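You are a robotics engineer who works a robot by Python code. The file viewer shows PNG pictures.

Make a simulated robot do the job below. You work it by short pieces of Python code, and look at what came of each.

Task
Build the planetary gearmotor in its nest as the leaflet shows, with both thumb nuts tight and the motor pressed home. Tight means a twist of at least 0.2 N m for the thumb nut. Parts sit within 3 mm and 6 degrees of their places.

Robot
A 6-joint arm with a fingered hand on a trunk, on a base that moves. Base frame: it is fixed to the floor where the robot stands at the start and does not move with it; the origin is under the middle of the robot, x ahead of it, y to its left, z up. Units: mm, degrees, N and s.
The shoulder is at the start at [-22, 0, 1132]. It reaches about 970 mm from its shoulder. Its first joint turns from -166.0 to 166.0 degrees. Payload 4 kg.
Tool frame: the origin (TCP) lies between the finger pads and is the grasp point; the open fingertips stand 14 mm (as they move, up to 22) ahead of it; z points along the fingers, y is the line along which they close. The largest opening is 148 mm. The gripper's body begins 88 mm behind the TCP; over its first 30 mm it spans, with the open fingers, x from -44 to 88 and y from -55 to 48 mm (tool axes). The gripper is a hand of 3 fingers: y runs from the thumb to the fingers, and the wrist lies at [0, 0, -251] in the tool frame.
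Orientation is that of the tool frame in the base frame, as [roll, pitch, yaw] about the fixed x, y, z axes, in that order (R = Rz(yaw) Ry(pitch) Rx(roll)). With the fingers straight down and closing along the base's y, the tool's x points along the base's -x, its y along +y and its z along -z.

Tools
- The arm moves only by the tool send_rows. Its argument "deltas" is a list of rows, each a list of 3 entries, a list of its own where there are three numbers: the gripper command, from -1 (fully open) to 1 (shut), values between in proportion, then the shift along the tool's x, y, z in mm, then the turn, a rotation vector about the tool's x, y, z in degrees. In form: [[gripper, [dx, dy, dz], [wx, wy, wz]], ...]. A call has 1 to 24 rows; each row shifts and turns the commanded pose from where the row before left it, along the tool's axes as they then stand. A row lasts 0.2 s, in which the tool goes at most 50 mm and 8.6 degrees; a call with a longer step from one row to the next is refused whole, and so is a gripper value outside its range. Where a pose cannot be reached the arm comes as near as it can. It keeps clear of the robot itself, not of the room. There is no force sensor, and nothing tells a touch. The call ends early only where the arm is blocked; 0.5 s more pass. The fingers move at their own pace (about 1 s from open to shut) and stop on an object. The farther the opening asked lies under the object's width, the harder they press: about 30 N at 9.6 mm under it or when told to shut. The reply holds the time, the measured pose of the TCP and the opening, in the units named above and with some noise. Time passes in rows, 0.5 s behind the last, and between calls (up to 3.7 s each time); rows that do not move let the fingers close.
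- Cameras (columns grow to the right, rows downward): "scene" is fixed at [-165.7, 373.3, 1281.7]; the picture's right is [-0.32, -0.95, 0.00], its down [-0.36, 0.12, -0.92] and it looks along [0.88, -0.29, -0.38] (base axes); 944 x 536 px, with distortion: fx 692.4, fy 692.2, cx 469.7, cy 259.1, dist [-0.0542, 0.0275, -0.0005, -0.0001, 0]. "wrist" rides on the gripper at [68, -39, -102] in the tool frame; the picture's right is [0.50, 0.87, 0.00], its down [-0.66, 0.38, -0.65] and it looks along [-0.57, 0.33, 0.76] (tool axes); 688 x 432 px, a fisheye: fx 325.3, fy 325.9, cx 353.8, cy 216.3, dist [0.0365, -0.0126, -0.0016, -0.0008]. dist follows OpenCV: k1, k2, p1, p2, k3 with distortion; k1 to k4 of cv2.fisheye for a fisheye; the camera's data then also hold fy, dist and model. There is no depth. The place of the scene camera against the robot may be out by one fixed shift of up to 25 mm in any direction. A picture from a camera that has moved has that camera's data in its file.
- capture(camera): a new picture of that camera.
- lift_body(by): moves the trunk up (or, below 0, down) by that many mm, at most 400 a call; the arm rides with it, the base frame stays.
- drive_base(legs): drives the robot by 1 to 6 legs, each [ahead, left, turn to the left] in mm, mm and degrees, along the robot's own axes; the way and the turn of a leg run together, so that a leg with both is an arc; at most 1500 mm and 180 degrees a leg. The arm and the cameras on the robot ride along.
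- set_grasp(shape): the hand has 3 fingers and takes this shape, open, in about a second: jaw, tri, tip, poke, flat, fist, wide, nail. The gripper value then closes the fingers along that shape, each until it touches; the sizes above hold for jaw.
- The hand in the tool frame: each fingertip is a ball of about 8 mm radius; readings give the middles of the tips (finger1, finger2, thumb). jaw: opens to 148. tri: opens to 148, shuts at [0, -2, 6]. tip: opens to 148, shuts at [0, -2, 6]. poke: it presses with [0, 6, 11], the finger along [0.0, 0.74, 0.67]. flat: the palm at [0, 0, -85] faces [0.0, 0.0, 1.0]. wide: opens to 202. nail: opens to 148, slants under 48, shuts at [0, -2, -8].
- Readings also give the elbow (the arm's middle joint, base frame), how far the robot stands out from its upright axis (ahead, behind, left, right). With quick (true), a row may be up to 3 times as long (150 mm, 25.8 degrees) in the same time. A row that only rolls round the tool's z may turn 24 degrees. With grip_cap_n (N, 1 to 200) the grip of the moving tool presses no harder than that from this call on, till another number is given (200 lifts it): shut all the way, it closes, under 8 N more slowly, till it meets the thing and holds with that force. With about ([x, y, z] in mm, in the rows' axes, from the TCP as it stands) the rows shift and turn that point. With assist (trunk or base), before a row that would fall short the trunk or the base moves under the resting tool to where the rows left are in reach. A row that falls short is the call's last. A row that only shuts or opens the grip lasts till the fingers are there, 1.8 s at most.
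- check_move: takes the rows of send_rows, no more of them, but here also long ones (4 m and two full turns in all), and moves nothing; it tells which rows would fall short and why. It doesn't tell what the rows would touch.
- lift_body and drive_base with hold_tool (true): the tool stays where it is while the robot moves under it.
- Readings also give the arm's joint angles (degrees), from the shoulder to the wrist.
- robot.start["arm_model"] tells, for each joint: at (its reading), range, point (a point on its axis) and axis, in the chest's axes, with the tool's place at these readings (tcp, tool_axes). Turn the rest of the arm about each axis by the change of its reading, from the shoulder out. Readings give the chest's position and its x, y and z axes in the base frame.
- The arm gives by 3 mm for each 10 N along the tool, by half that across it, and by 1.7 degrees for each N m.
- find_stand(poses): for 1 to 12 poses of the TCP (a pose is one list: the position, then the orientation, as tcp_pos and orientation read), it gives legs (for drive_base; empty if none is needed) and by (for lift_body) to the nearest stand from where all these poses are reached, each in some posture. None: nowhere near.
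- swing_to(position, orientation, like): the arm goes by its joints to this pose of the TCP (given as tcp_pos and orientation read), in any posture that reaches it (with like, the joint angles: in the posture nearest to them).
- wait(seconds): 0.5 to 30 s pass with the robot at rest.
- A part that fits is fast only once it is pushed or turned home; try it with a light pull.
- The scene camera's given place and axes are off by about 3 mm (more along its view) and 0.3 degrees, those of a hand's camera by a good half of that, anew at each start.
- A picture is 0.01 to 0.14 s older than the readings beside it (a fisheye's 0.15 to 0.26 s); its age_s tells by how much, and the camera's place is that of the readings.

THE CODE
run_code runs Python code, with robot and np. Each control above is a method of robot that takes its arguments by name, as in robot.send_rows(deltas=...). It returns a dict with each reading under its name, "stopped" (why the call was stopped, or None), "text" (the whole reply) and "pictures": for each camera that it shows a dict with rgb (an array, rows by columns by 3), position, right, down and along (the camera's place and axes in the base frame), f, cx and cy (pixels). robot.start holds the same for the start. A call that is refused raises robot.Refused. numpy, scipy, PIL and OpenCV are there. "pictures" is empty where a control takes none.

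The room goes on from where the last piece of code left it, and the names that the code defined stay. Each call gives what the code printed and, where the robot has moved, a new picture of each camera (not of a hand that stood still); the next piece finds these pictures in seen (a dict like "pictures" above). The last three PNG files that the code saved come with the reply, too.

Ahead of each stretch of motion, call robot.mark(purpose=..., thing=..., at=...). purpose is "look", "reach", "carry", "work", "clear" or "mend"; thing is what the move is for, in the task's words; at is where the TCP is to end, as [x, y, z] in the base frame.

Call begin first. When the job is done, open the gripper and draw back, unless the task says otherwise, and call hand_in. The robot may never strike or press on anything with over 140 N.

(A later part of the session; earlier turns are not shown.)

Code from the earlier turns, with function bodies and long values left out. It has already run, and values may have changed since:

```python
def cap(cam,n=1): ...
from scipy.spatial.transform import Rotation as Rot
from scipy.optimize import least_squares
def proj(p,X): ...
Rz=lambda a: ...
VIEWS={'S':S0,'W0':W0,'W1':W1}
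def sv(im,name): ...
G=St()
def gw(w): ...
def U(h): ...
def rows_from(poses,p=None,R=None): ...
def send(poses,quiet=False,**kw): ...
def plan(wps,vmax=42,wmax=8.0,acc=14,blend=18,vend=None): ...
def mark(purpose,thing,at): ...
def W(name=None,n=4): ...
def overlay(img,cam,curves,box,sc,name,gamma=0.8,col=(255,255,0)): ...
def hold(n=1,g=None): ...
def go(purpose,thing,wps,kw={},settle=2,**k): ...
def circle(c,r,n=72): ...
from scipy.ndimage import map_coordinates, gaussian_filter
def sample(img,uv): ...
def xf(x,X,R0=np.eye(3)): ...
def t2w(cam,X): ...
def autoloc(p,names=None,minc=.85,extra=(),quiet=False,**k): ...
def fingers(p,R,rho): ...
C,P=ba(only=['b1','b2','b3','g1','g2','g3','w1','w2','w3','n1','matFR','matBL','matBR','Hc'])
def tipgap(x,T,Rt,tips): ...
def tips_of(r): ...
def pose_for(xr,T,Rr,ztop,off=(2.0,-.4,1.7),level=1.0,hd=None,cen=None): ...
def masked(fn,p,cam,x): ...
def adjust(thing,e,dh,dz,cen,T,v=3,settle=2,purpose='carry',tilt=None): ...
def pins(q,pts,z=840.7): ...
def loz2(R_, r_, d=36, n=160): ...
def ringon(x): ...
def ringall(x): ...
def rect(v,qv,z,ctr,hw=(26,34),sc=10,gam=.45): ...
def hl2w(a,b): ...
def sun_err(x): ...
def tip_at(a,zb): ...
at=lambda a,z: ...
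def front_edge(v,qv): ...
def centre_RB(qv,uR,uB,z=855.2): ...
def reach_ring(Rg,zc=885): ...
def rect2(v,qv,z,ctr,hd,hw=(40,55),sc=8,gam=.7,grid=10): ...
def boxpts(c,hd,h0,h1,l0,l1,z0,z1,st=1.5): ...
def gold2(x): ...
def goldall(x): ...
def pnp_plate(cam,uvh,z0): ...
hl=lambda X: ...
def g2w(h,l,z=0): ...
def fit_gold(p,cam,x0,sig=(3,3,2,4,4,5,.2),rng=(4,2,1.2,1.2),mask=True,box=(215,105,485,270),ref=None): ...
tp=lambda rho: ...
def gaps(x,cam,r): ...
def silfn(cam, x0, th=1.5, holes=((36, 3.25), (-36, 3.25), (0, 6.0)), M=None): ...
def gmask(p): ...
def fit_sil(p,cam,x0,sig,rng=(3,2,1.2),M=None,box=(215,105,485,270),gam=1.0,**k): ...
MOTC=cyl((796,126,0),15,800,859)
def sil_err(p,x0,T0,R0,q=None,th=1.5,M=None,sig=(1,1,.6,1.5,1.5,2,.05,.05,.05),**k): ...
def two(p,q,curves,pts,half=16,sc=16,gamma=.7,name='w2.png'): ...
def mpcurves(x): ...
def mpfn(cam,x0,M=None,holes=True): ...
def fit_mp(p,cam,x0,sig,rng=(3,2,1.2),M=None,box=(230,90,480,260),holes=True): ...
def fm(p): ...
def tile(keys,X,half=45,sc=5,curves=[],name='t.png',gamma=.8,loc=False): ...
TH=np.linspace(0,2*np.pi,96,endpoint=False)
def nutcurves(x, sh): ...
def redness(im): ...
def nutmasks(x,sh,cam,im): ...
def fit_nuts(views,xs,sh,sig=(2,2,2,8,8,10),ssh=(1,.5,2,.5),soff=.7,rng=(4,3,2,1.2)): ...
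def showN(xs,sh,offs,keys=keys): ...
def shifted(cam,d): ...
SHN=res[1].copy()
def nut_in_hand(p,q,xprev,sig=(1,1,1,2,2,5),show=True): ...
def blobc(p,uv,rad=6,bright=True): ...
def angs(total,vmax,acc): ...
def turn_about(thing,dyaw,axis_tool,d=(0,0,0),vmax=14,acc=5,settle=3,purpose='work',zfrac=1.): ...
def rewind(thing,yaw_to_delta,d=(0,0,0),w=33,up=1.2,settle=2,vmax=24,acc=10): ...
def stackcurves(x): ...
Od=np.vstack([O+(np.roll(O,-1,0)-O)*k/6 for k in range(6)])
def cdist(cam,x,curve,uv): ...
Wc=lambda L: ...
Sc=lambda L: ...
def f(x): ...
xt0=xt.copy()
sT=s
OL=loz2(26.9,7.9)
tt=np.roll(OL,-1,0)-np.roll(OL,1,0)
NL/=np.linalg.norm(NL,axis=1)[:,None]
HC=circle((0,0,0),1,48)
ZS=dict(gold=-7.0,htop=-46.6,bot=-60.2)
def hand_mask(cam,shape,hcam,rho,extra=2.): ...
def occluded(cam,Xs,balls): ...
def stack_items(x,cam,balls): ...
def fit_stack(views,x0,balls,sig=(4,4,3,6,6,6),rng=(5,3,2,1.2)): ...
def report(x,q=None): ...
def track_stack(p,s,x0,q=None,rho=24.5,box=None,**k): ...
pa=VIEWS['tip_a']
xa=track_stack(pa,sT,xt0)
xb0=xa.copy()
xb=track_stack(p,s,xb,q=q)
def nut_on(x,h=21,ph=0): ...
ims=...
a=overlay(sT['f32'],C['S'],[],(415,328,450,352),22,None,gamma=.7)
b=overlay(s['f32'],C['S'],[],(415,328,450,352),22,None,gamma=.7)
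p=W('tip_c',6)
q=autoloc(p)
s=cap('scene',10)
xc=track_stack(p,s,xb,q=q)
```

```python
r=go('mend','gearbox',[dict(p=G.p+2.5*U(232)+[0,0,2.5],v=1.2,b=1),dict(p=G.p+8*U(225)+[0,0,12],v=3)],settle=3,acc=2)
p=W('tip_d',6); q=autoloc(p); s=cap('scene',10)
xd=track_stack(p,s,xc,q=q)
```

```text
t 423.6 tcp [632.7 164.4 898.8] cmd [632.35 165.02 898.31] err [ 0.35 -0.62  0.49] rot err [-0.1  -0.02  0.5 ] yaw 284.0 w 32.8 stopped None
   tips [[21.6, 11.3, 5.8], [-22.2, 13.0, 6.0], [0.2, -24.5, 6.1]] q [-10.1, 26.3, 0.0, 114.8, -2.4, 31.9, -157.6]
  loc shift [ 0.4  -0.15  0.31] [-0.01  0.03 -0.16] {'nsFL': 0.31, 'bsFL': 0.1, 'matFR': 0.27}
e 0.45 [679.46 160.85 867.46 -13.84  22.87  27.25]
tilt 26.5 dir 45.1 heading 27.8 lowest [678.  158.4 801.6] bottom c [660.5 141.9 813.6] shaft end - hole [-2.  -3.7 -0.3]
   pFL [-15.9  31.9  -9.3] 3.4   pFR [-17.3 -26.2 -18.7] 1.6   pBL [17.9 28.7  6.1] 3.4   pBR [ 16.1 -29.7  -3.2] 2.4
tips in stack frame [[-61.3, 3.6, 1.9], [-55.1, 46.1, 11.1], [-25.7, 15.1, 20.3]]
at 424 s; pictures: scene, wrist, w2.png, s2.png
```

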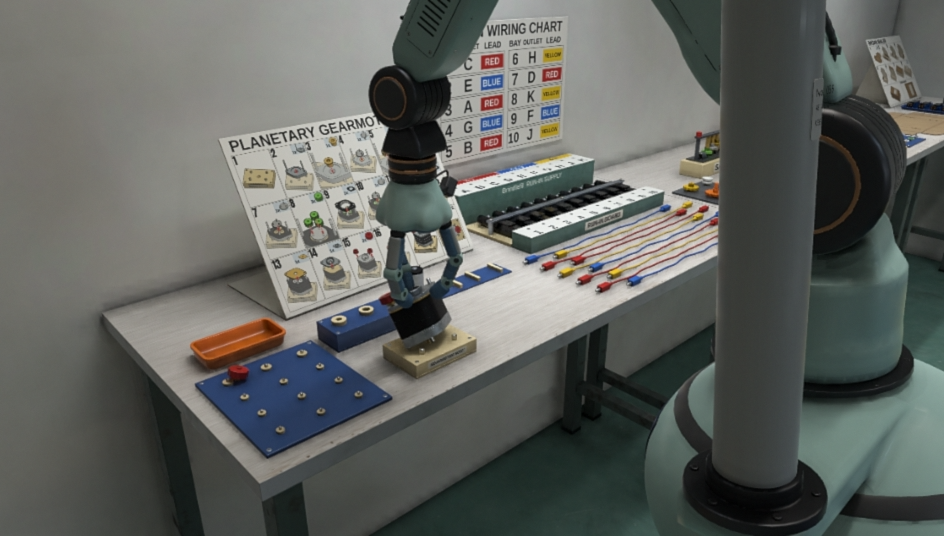

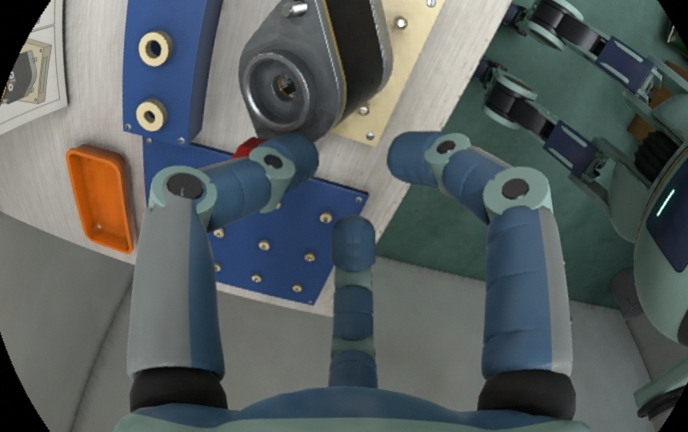

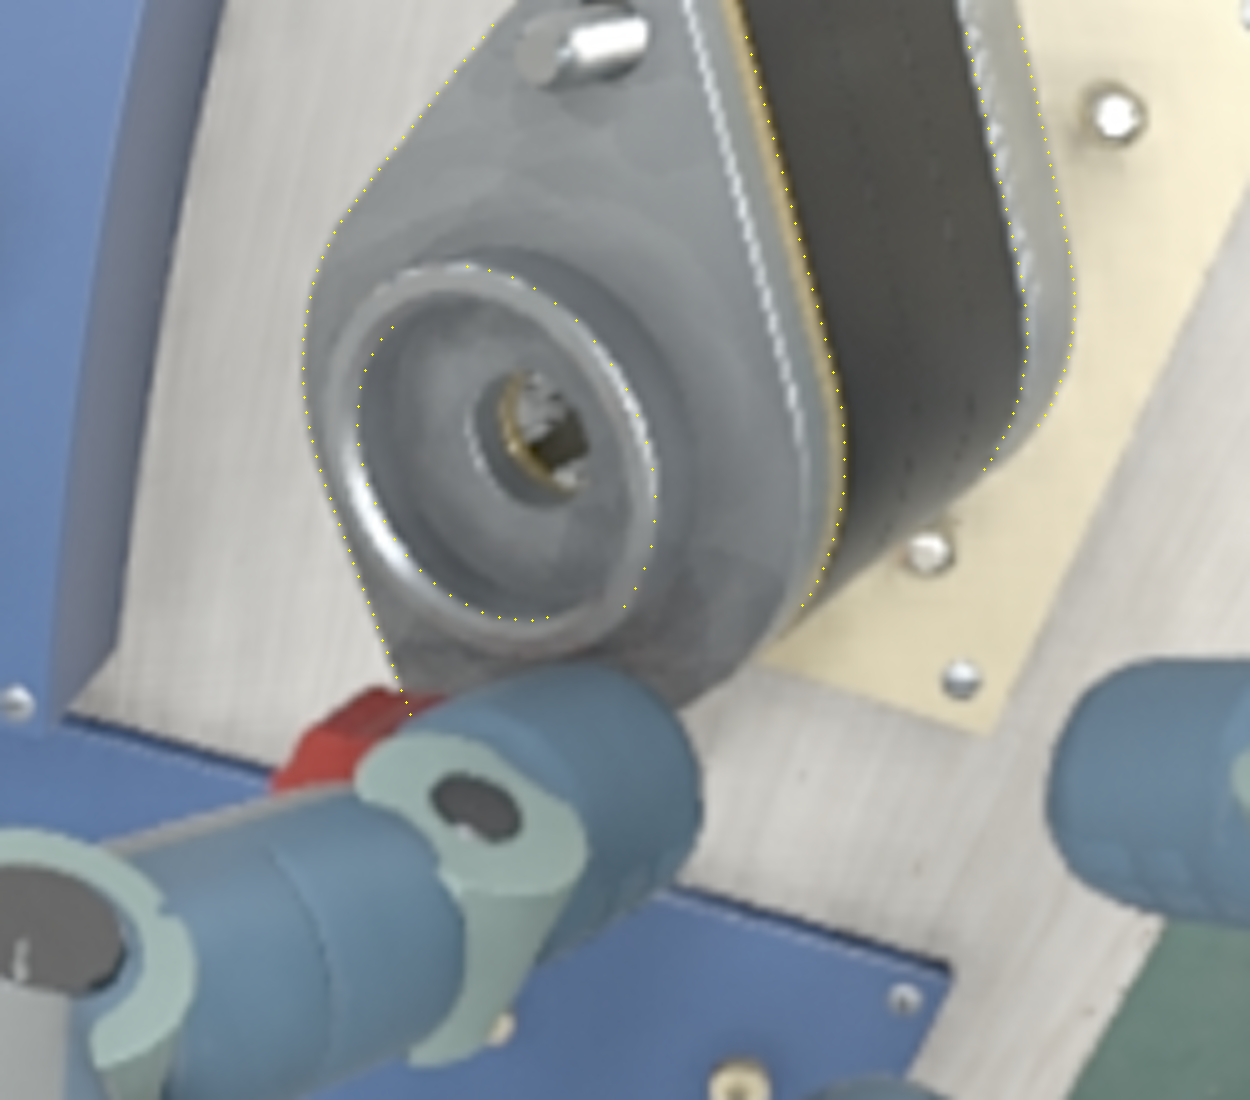

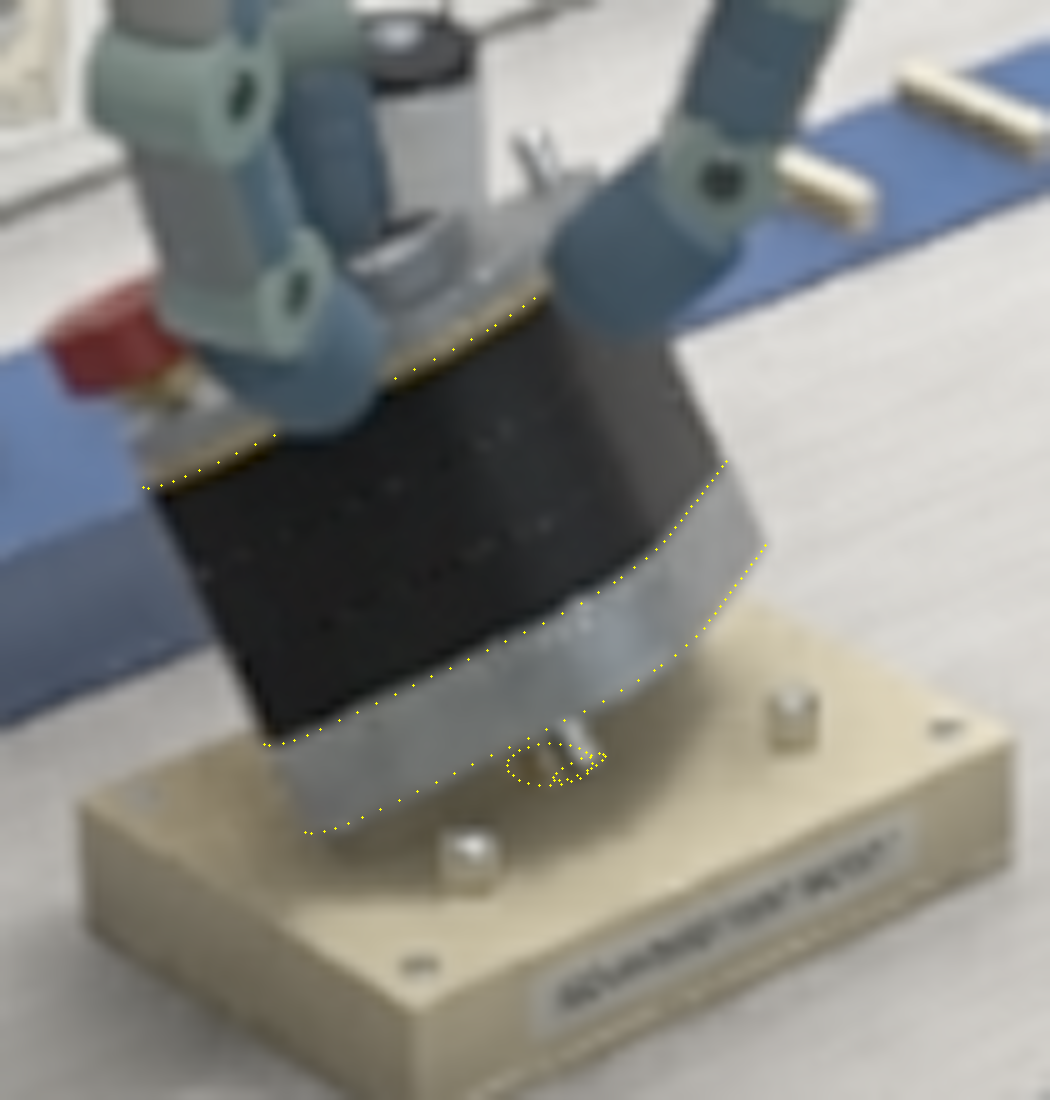

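```python
def stack_cloud(x,hn=17.3):
    L=[OL+[0,0,z] for z in np.arange(-60,.1,3.)]+[OL*k for k in (.3,.5,.7,.85)]+[HC*17.1+[0,0,6.3]]
    L+=[HC*r_+[0,36,z] for r_ in (13.4,7) for z in (hn-9,hn-4.5,hn)]+[HC[::4]*2.9+[0,-36,z] for z in (3,6,9.8)]
    return xf(x,np.vstack(L))
gx,gy=np.meshgrid(np.arange(-37.5,37.6,2.5),np.arange(-54,54.1,2.5)); NEST=np.c_[gx.ravel(),gy.ravel(),0*gx.ravel()]@Rz(24.3).T+[658.1,141.5,801.8]
PINS=np.vstack([HC[::4]*3.5+P[k] for k in ('pFL','pFR','pBL','pBR')])
gx,gy=np.meshgrid(np.arange(0,45,4.),np.arange(0,190,4.)); BLKC=np.c_[gx.ravel(),gy.ravel(),0*gx.ravel()]@Rz(24.3).T+[779,97,814]
def grasp_pose(x,hF=9.5,hB=15.5,hT=9.5,lift=0):
    F,B,Tm=xf(x,np.array([[-33,5,hF],[33,5,hB],[0,-50.3,hT]])+[0,0,-60.2+lift])
    ex=(F-B)/np.linalg.norm(F-B); ey=(F+B)/2-Tm; ey-=ex*(ex@ey); ey/=np.linalg.norm(ey); ez=np.cross(ex,ey)
    return (F+B)/2-18.5*ey-6*ez,np.stack([ex,ey,ez],1)
OFFN=np.array([1.7,-.6,1.9])
def clr(P_,R_,g_,obs):
    rho=(1-g_)*37+8; out={}
    for k,X in obs.items():
        m=1e9
        for a,b,r_ in fingers(P_+OFFN,R_,rho):
            d=b-a;t=np.clip((X-a)@d/(d@d),0,1); m=min(m,np.linalg.norm(X-a-t[:,None]*d,axis=1).min()-r_)
        out[k]=round(float(m),1)
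    return out
Tg,Rg=grasp_pose(xd); print(Tg,Rg[:,2],np.degrees(np.arccos(-Rg[2,2])))
obs=dict(stack=stack_cloud(xd),nest=NEST,pins=PINS,blk=BLKC,mot=MOTC)
Th,_=grasp_pose(xd,lift=66)
Rmid=G.R@Rot.from_rotvec(Rot.from_matrix(G.R.T@Rg).as_rotvec()*.35).as_matrix()
wps=[dict(p=[655,165,922],R=Rmid,w=60,b=20,v=30),dict(p=Th-OFFN+[0,0,12],R=Rg,w=88,b=8,v=30),dict(p=Th-OFFN,v=10)]
ps=plan(wps,acc=10)
for P_,R_,g_ in ps: print(P_.round(0),clr(P_,R_,g_,obs))
for lf,w_ in ((50,88),(30,86),(15,80),(6,76),(0,72),(0,62)): print(lf,w_,clr(grasp_pose(xd,lift=lf)[0]-OFFN,Rg,gw(w_),obs))
print(robot.check_move(deltas=rows_from(ps+[(Tg-OFFN,Rg,gw(72))]))['text'])
```

```text
[672.36 135.29 831.24] [-0.27 -0.23 -0.94] 20.649794441948632
[635. 165. 901.] {'stack': 9.2, 'nest': 84.2, 'pins': 79.0, 'blk': 101.7, 'mot': 119.7}
[639. 165. 905.] {'stack': 13.2, 'nest': 88.3, 'pins': 83.6, 'blk': 101.3, 'mot': 114.2}
[645. 165. 912.] {'stack': 20.6, 'nest': 93.9, 'pins': 91.2, 'blk': 101.9, 'mot': 106.4}
[652. 165. 919.] {'stack': 22.2, 'nest': 99.4, 'pins': 97.7, 'blk': 103.9, 'mot': 99.5}
[658. 164. 920.] {'stack': 19.3, 'nest': 99.3, 'pins': 96.8, 'blk': 103.4, 'mot': 92.5}
[664. 163. 917.] {'stack': 14.8, 'nest': 94.1, 'pins': 91.5, 'blk': 99.8, 'mot': 84.9}
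[669. 162. 914.] {'stack': 13.8, 'nest': 88.7, 'pins': 86.8, 'blk': 92.1, 'mot': 78.6}
[675. 160. 910.] {'stack': 12.3, 'nest': 83.8, 'pins': 82.9, 'blk': 81.9, 'mot': 73.7}
[681. 159. 907.] {'stack': 12.3, 'nest': 80.0, 'pins': 80.4, 'blk': 72.2, 'mot': 70.5}
[686. 158. 904.] {'stack': 18.8, 'nest': 77.6, 'pins': 79.4, 'blk': 63.4, 'mot': 68.8}
[690. 157. 901.] {'stack': 23.7, 'nest': 76.6, 'pins': 79.8, 'blk': 57.5, 'mot': 68.5}
[691. 157. 896.] {'stack': 22.1, 'nest': 72.4, 'pins': 76.6, 'blk': 51.2, 'mot': 66.3}
[691. 157. 888.] {'stack': 16.1, 'nest': 66.0, 'pins': 71.1, 'blk': 44.0, 'mot': 62.9}
50 88 {'stack': 12.1, 'nest': 50.3, 'pins': 56.5, 'blk': 33.1, 'mot': 63.5}
30 86 {'stack': 11.1, 'nest': 30.7, 'pins': 39.0, 'blk': 25.7, 'mot': 65.2}
15 80 {'stack': 8.2, 'nest': 15.7, 'pins': 26.7, 'blk': 22.5, 'mot': 65.9}
6 76 {'stack': 6.3, 'nest': 6.6, 'pins': 20.7, 'blk': 22.7, 'mot': 66.3}
0 72 {'stack': 4.4, 'nest': 0.5, 'pins': 17.5, 'blk': 24.4, 'mot': 67.1}
0 62 {'stack': -0.4, 'nest': 0.1, 'pins': 16.3, 'blk': 27.4, 'mot': 67.3}
every row is in reach
fingertips at the last pose, as now bent (base frame): [[647.0, 135.0, 831.0], [682.0, 155.0, 816.0], [682.0, 112.0, 827.0]]
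at 424 s; pictures: scene, wrist
```

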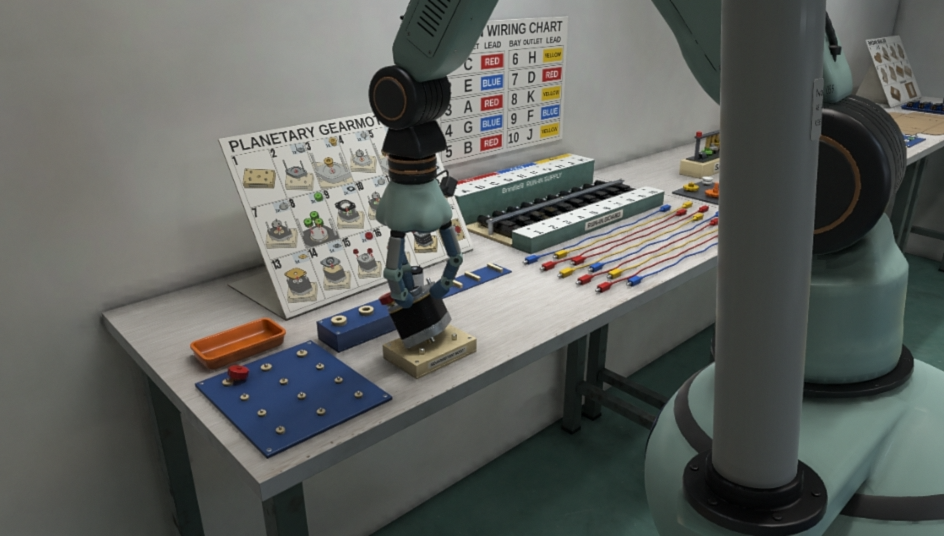

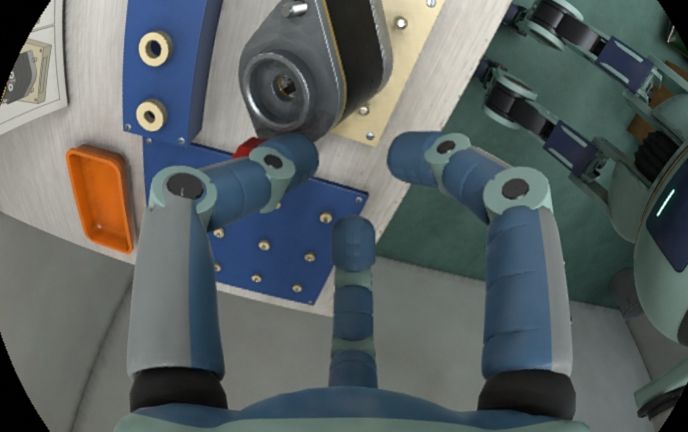

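```python
r=go('mend','gearbox',wps,settle=3,acc=10,kw=dict(grip_cap_n=200))
p=W('tip_e',6); q=autoloc(p); s=cap('scene',10)
xe=track_stack(p,s,xd,q=q,rho=52); print('off',t2w(q,[0,0,0])-G.p)
```

```text
t 426.9 tcp [691.5 156.5 888.3] cmd [691.45 156.72 888.41] err [ 0.05 -0.22 -0.11] rot err [0.21 0.05 0.55] yaw 206.7 w 87.2 stopped None
   tips [[44.2, 26.4, 6.2], [-44.4, 25.8, 5.6], [0.3, -51.9, 5.9]] q [-7.0, 43.4, 0.0, 84.3, -4.5, 65.7, -83.7]
  loc shift [ 0.43 -0.01  0.05] [-0.04 -0.06  0.02] {'bsFL': 0.05}
e 0.44 [679.06 160.86 867.62 -13.87  22.86  27.14]
tilt 26.5 dir 45.1 heading 27.6 lowest [677.6 158.4 801.7] bottom c [660.1 141.9 813.7] shaft end - hole [-2.4 -3.7 -0.1]
   pFL [-15.5  31.7  -9.3] 3.0   pFR [-16.8 -26.4 -18.7] 1.3   pBL [18.2 28.5  6. ] 3.6   pBR [ 16.6 -29.8  -3.2] 2.9
tips in stack frame [[-43.5, 12.9, 14.9], [44.7, 13.4, 23.7], [1.6, -64.7, 15.1]]
off [1.85 0.4  2.04]
at 427 s; pictures: scene, wrist, w2.png, s2.png
```

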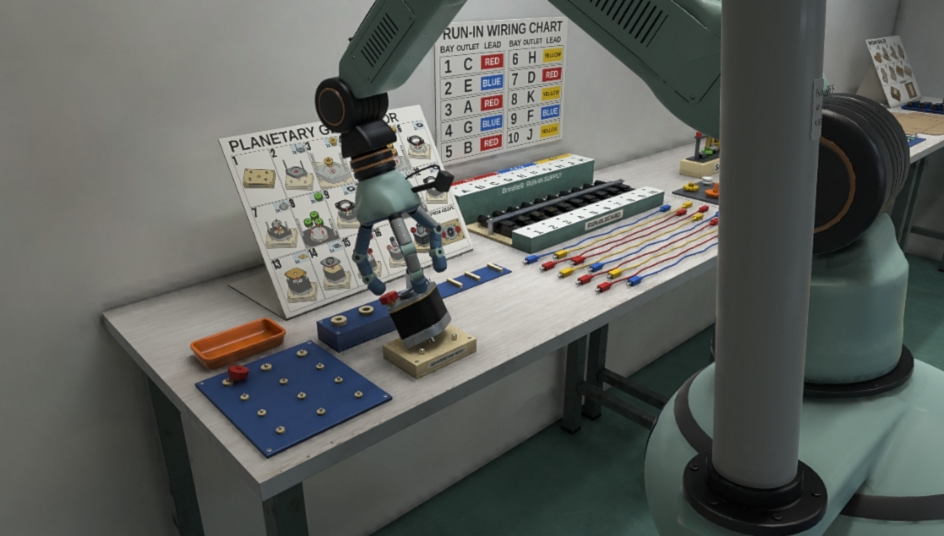

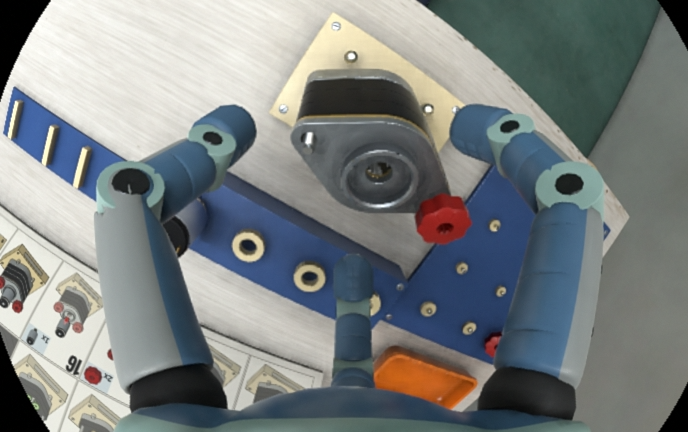

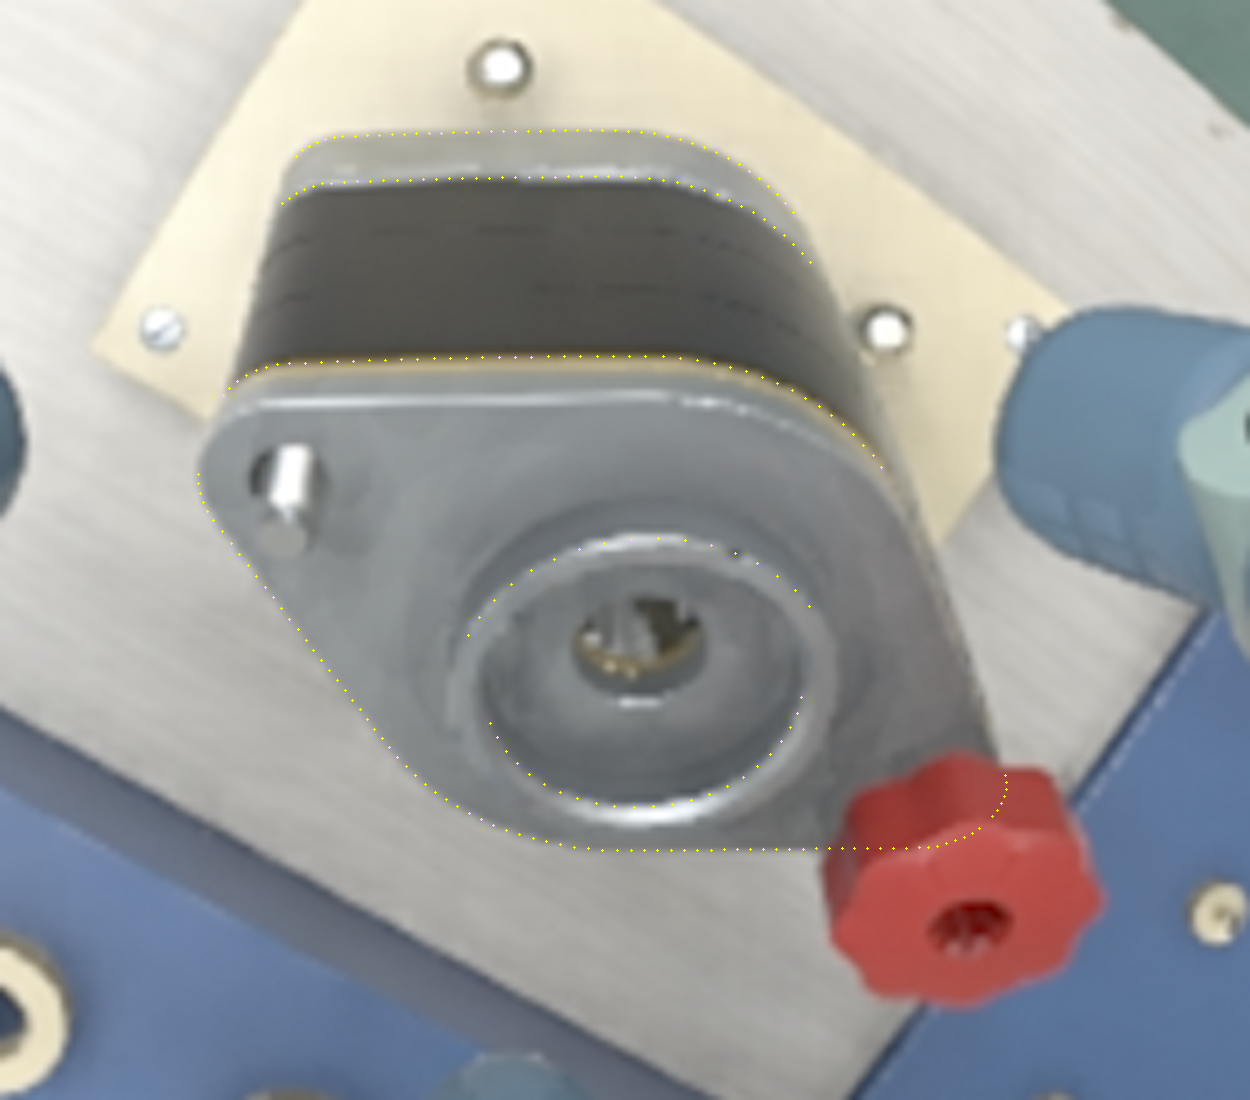

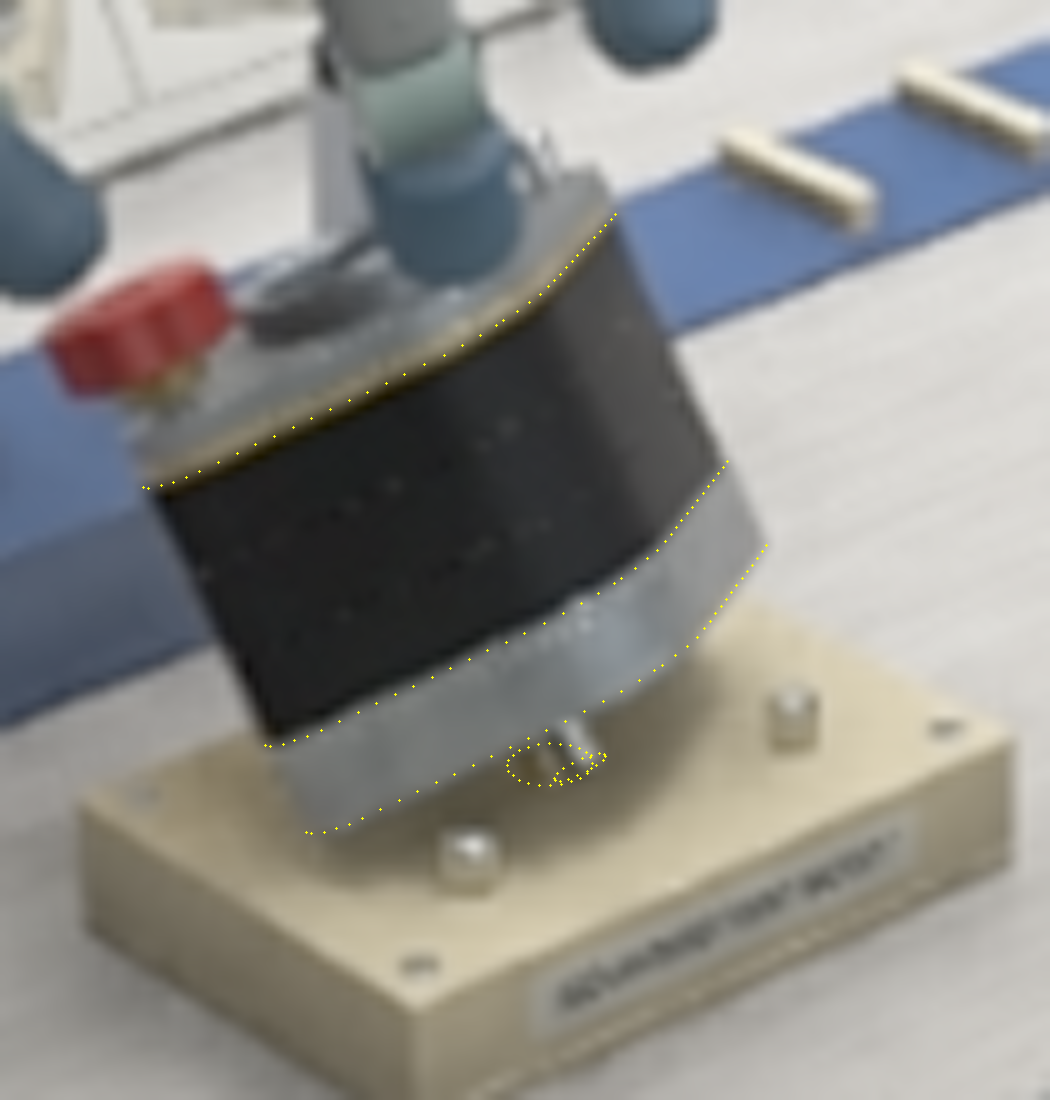

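```python
xe_=(xd+xe)/2; OFFN=np.array([2.0,.1,2.0])
Tg,Rg=grasp_pose(xe_,9.7,16.5,9.7); T1,_=grasp_pose(xe_,9.7,16.5,9.7,lift=14)
r=go('mend','gearbox',[dict(p=T1-OFFN,R=Rg,w=80,v=14,b=3),dict(p=Tg-OFFN,w=71,v=4)],settle=3,acc=6)
p=W('tip_f',6); q=autoloc(p); s=cap('scene',10)
xf_=track_stack(p,s,xe_,q=q,rho=43.5,box=(200,110,520,400)); print('off',t2w(q,[0,0,0])-G.p)
```

```text
t 429.4 tcp [671.3 133.8 831.3] cmd [670.28 135.28 829.76] err [ 1.02 -1.48  1.54] rot err [-0.22  0.04  0.55] yaw 206.7 w 70.7 stopped None
   tips [[37.3, 22.1, 5.8], [-36.8, 22.7, 6.3], [0.0, -42.8, 6.6]] q [-6.1, 46.0, 0.0, 91.5, -5.3, 55.2, -83.4]
  loc shift [ 0.69  0.07 -0.04] [-0.02 -0.07 -0.01] {'nsBR': 0.05, 'bsFL': 0.04}
e 0.48 [679.36 160.89 867.8  -14.38  22.77  26.81]
tilt 26.7 dir 45.9 heading 27.3 lowest [677.1 158.9 801.9] bottom c [660.6 141.5 814. ] shaft end - hole [-1.9 -4.2  0.2]
   pFL [-15.9  32.3  -9.4] 3.6   pFR [-16.7 -25.8 -19.2] 0.9   pBL [17.9 29.2  6. ] 3.7   pBR [ 16.7 -29.   -3.7] 2.6
tips in stack frame [[-37.0, 8.0, -51.2], [36.7, 10.0, -43.6], [1.8, -56.0, -51.9]]
off [ 2.36 -0.02  1.81]
at 429 s; pictures: scene, wrist, w2.png, s2.png
```

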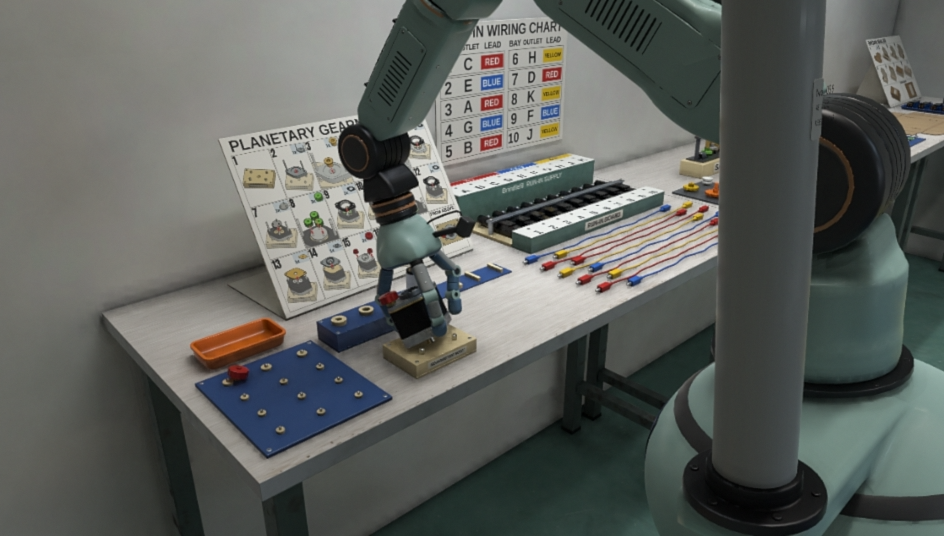

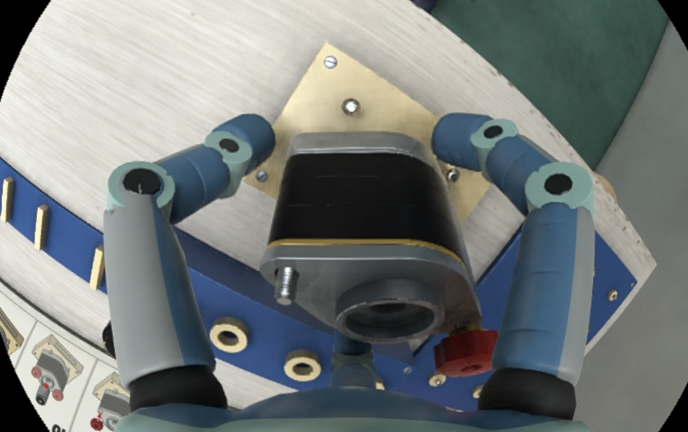

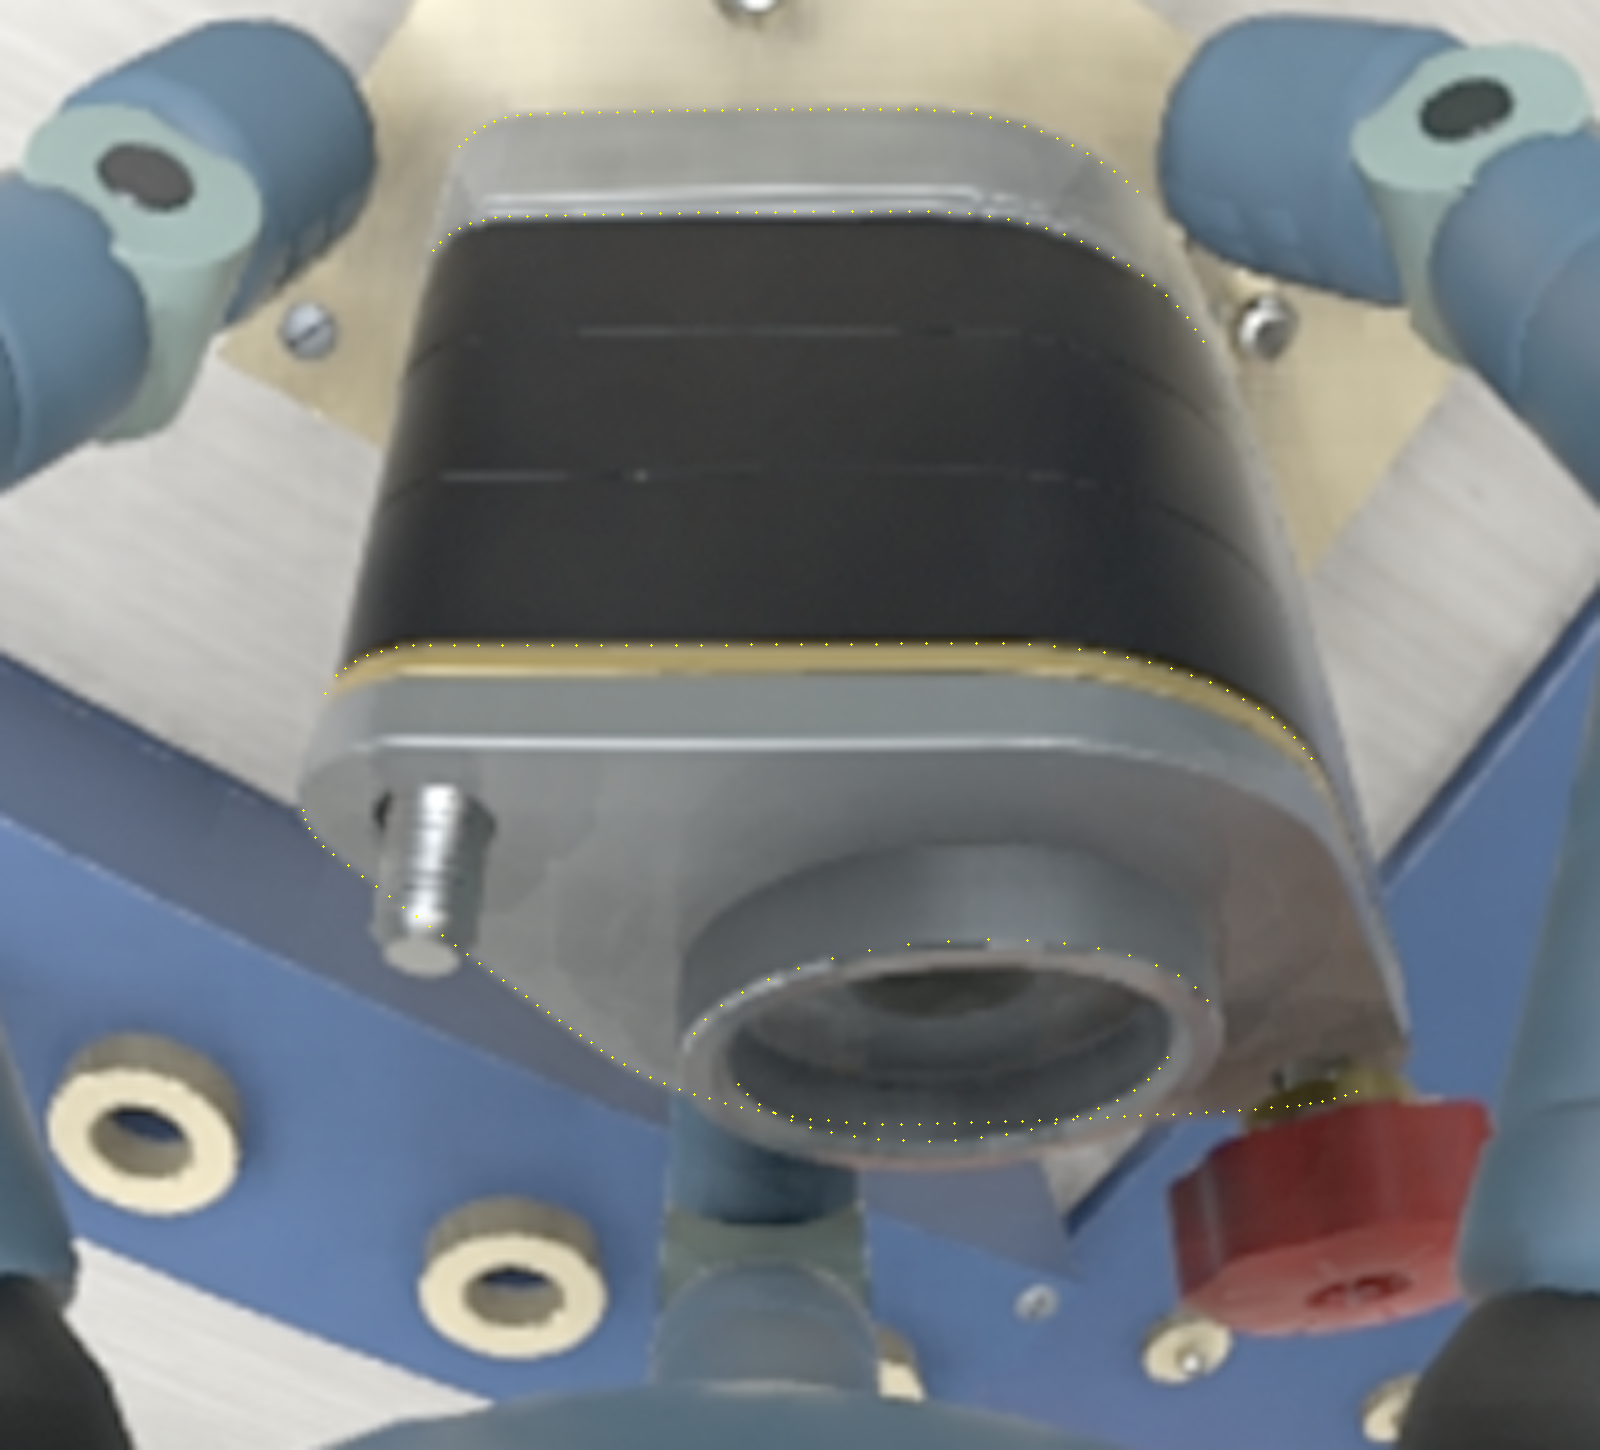

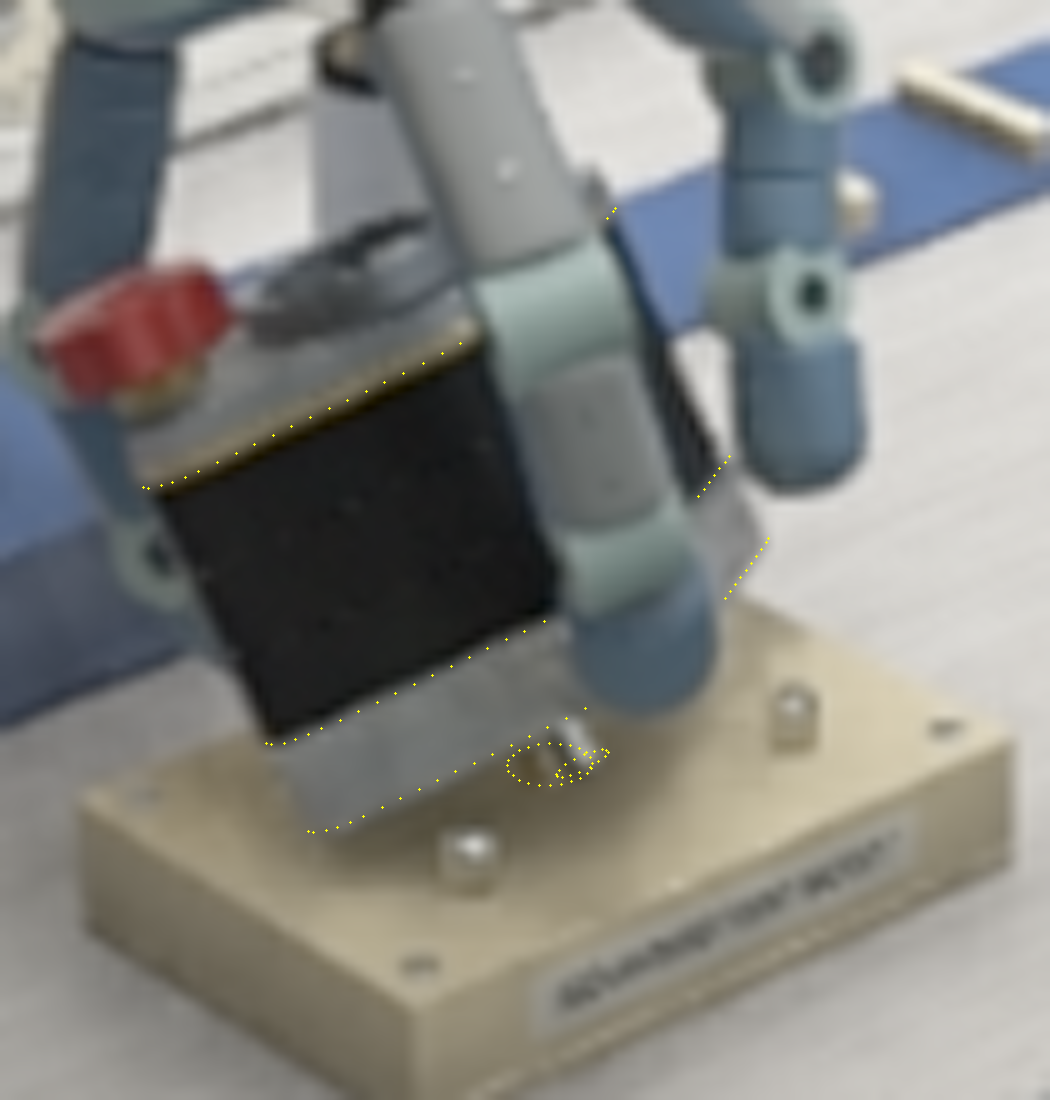

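```python
mark('mend','gearbox',G.p); r=send(hold(1,gw(58))*2,grip_cap_n=6); r=send(hold(1,gw(54))*2,grip_cap_n=22)
p=W('tip_g',6); q=autoloc(p); s=cap('scene',10)
xg=track_stack(p,s,xf_,q=q,rho=37,box=(200,110,520,400)); print('off',t2w(q,[0,0,0])-G.p)
```

```text
t 430.7 tcp [671.2 133.9 831.2] cmd [670.28 135.28 829.76] err [ 0.92 -1.38  1.44] rot err [-0.3  -0.    0.68] yaw 206.7 w 59.0 stopped None
   tips [[33.0, 18.9, 6.0], [-30.5, 17.0, 5.1], [-0.1, -35.8, 4.9]] q [-6.1, 46.0, 0.0, 91.5, -5.3, 55.1, -83.4]
t 431.6 tcp [671.4 133.7 831.4] cmd [670.28 135.28 829.76] err [ 1.12 -1.58  1.64] rot err [-0.3  -0.    0.68] yaw 206.7 w 57.2 stopped None
   tips [[32.1, 18.1, 5.6], [-30.5, 17.0, 5.1], [0.2, -34.9, 5.3]] q [-6.1, 45.9, 0.0, 91.6, -5.3, 55.1, -83.3]
  loc shift [ 0.54 -0.12  0.06] [-0.03 -0.07  0.04] {'bsFL': 0.05}
e 0.49 [678.58 161.45 868.15 -15.66  22.09  26.31]
tilt 26.8 dir 48.7 heading 26.8 lowest [676.4 159.2 802.3] bottom c [660.7 141.  814.4] shaft end - hole [-1.6 -4.9  0.6]
   pFL [-16.1  32.8  -8.8] 4.1   pFR [-16.2 -25.1 -19.9] 0.1   pBL [17.8 29.8  6.3] 3.9   pBR [ 17.3 -28.2  -4.6] 2.7
tips in stack frame [[-31.6, 3.8, -50.6], [30.6, 4.6, -43.7], [2.1, -48.0, -51.5]]
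off [ 2.36 -0.17  1.93]
at 432 s; pictures: scene, wrist, w2.png, s2.png
```

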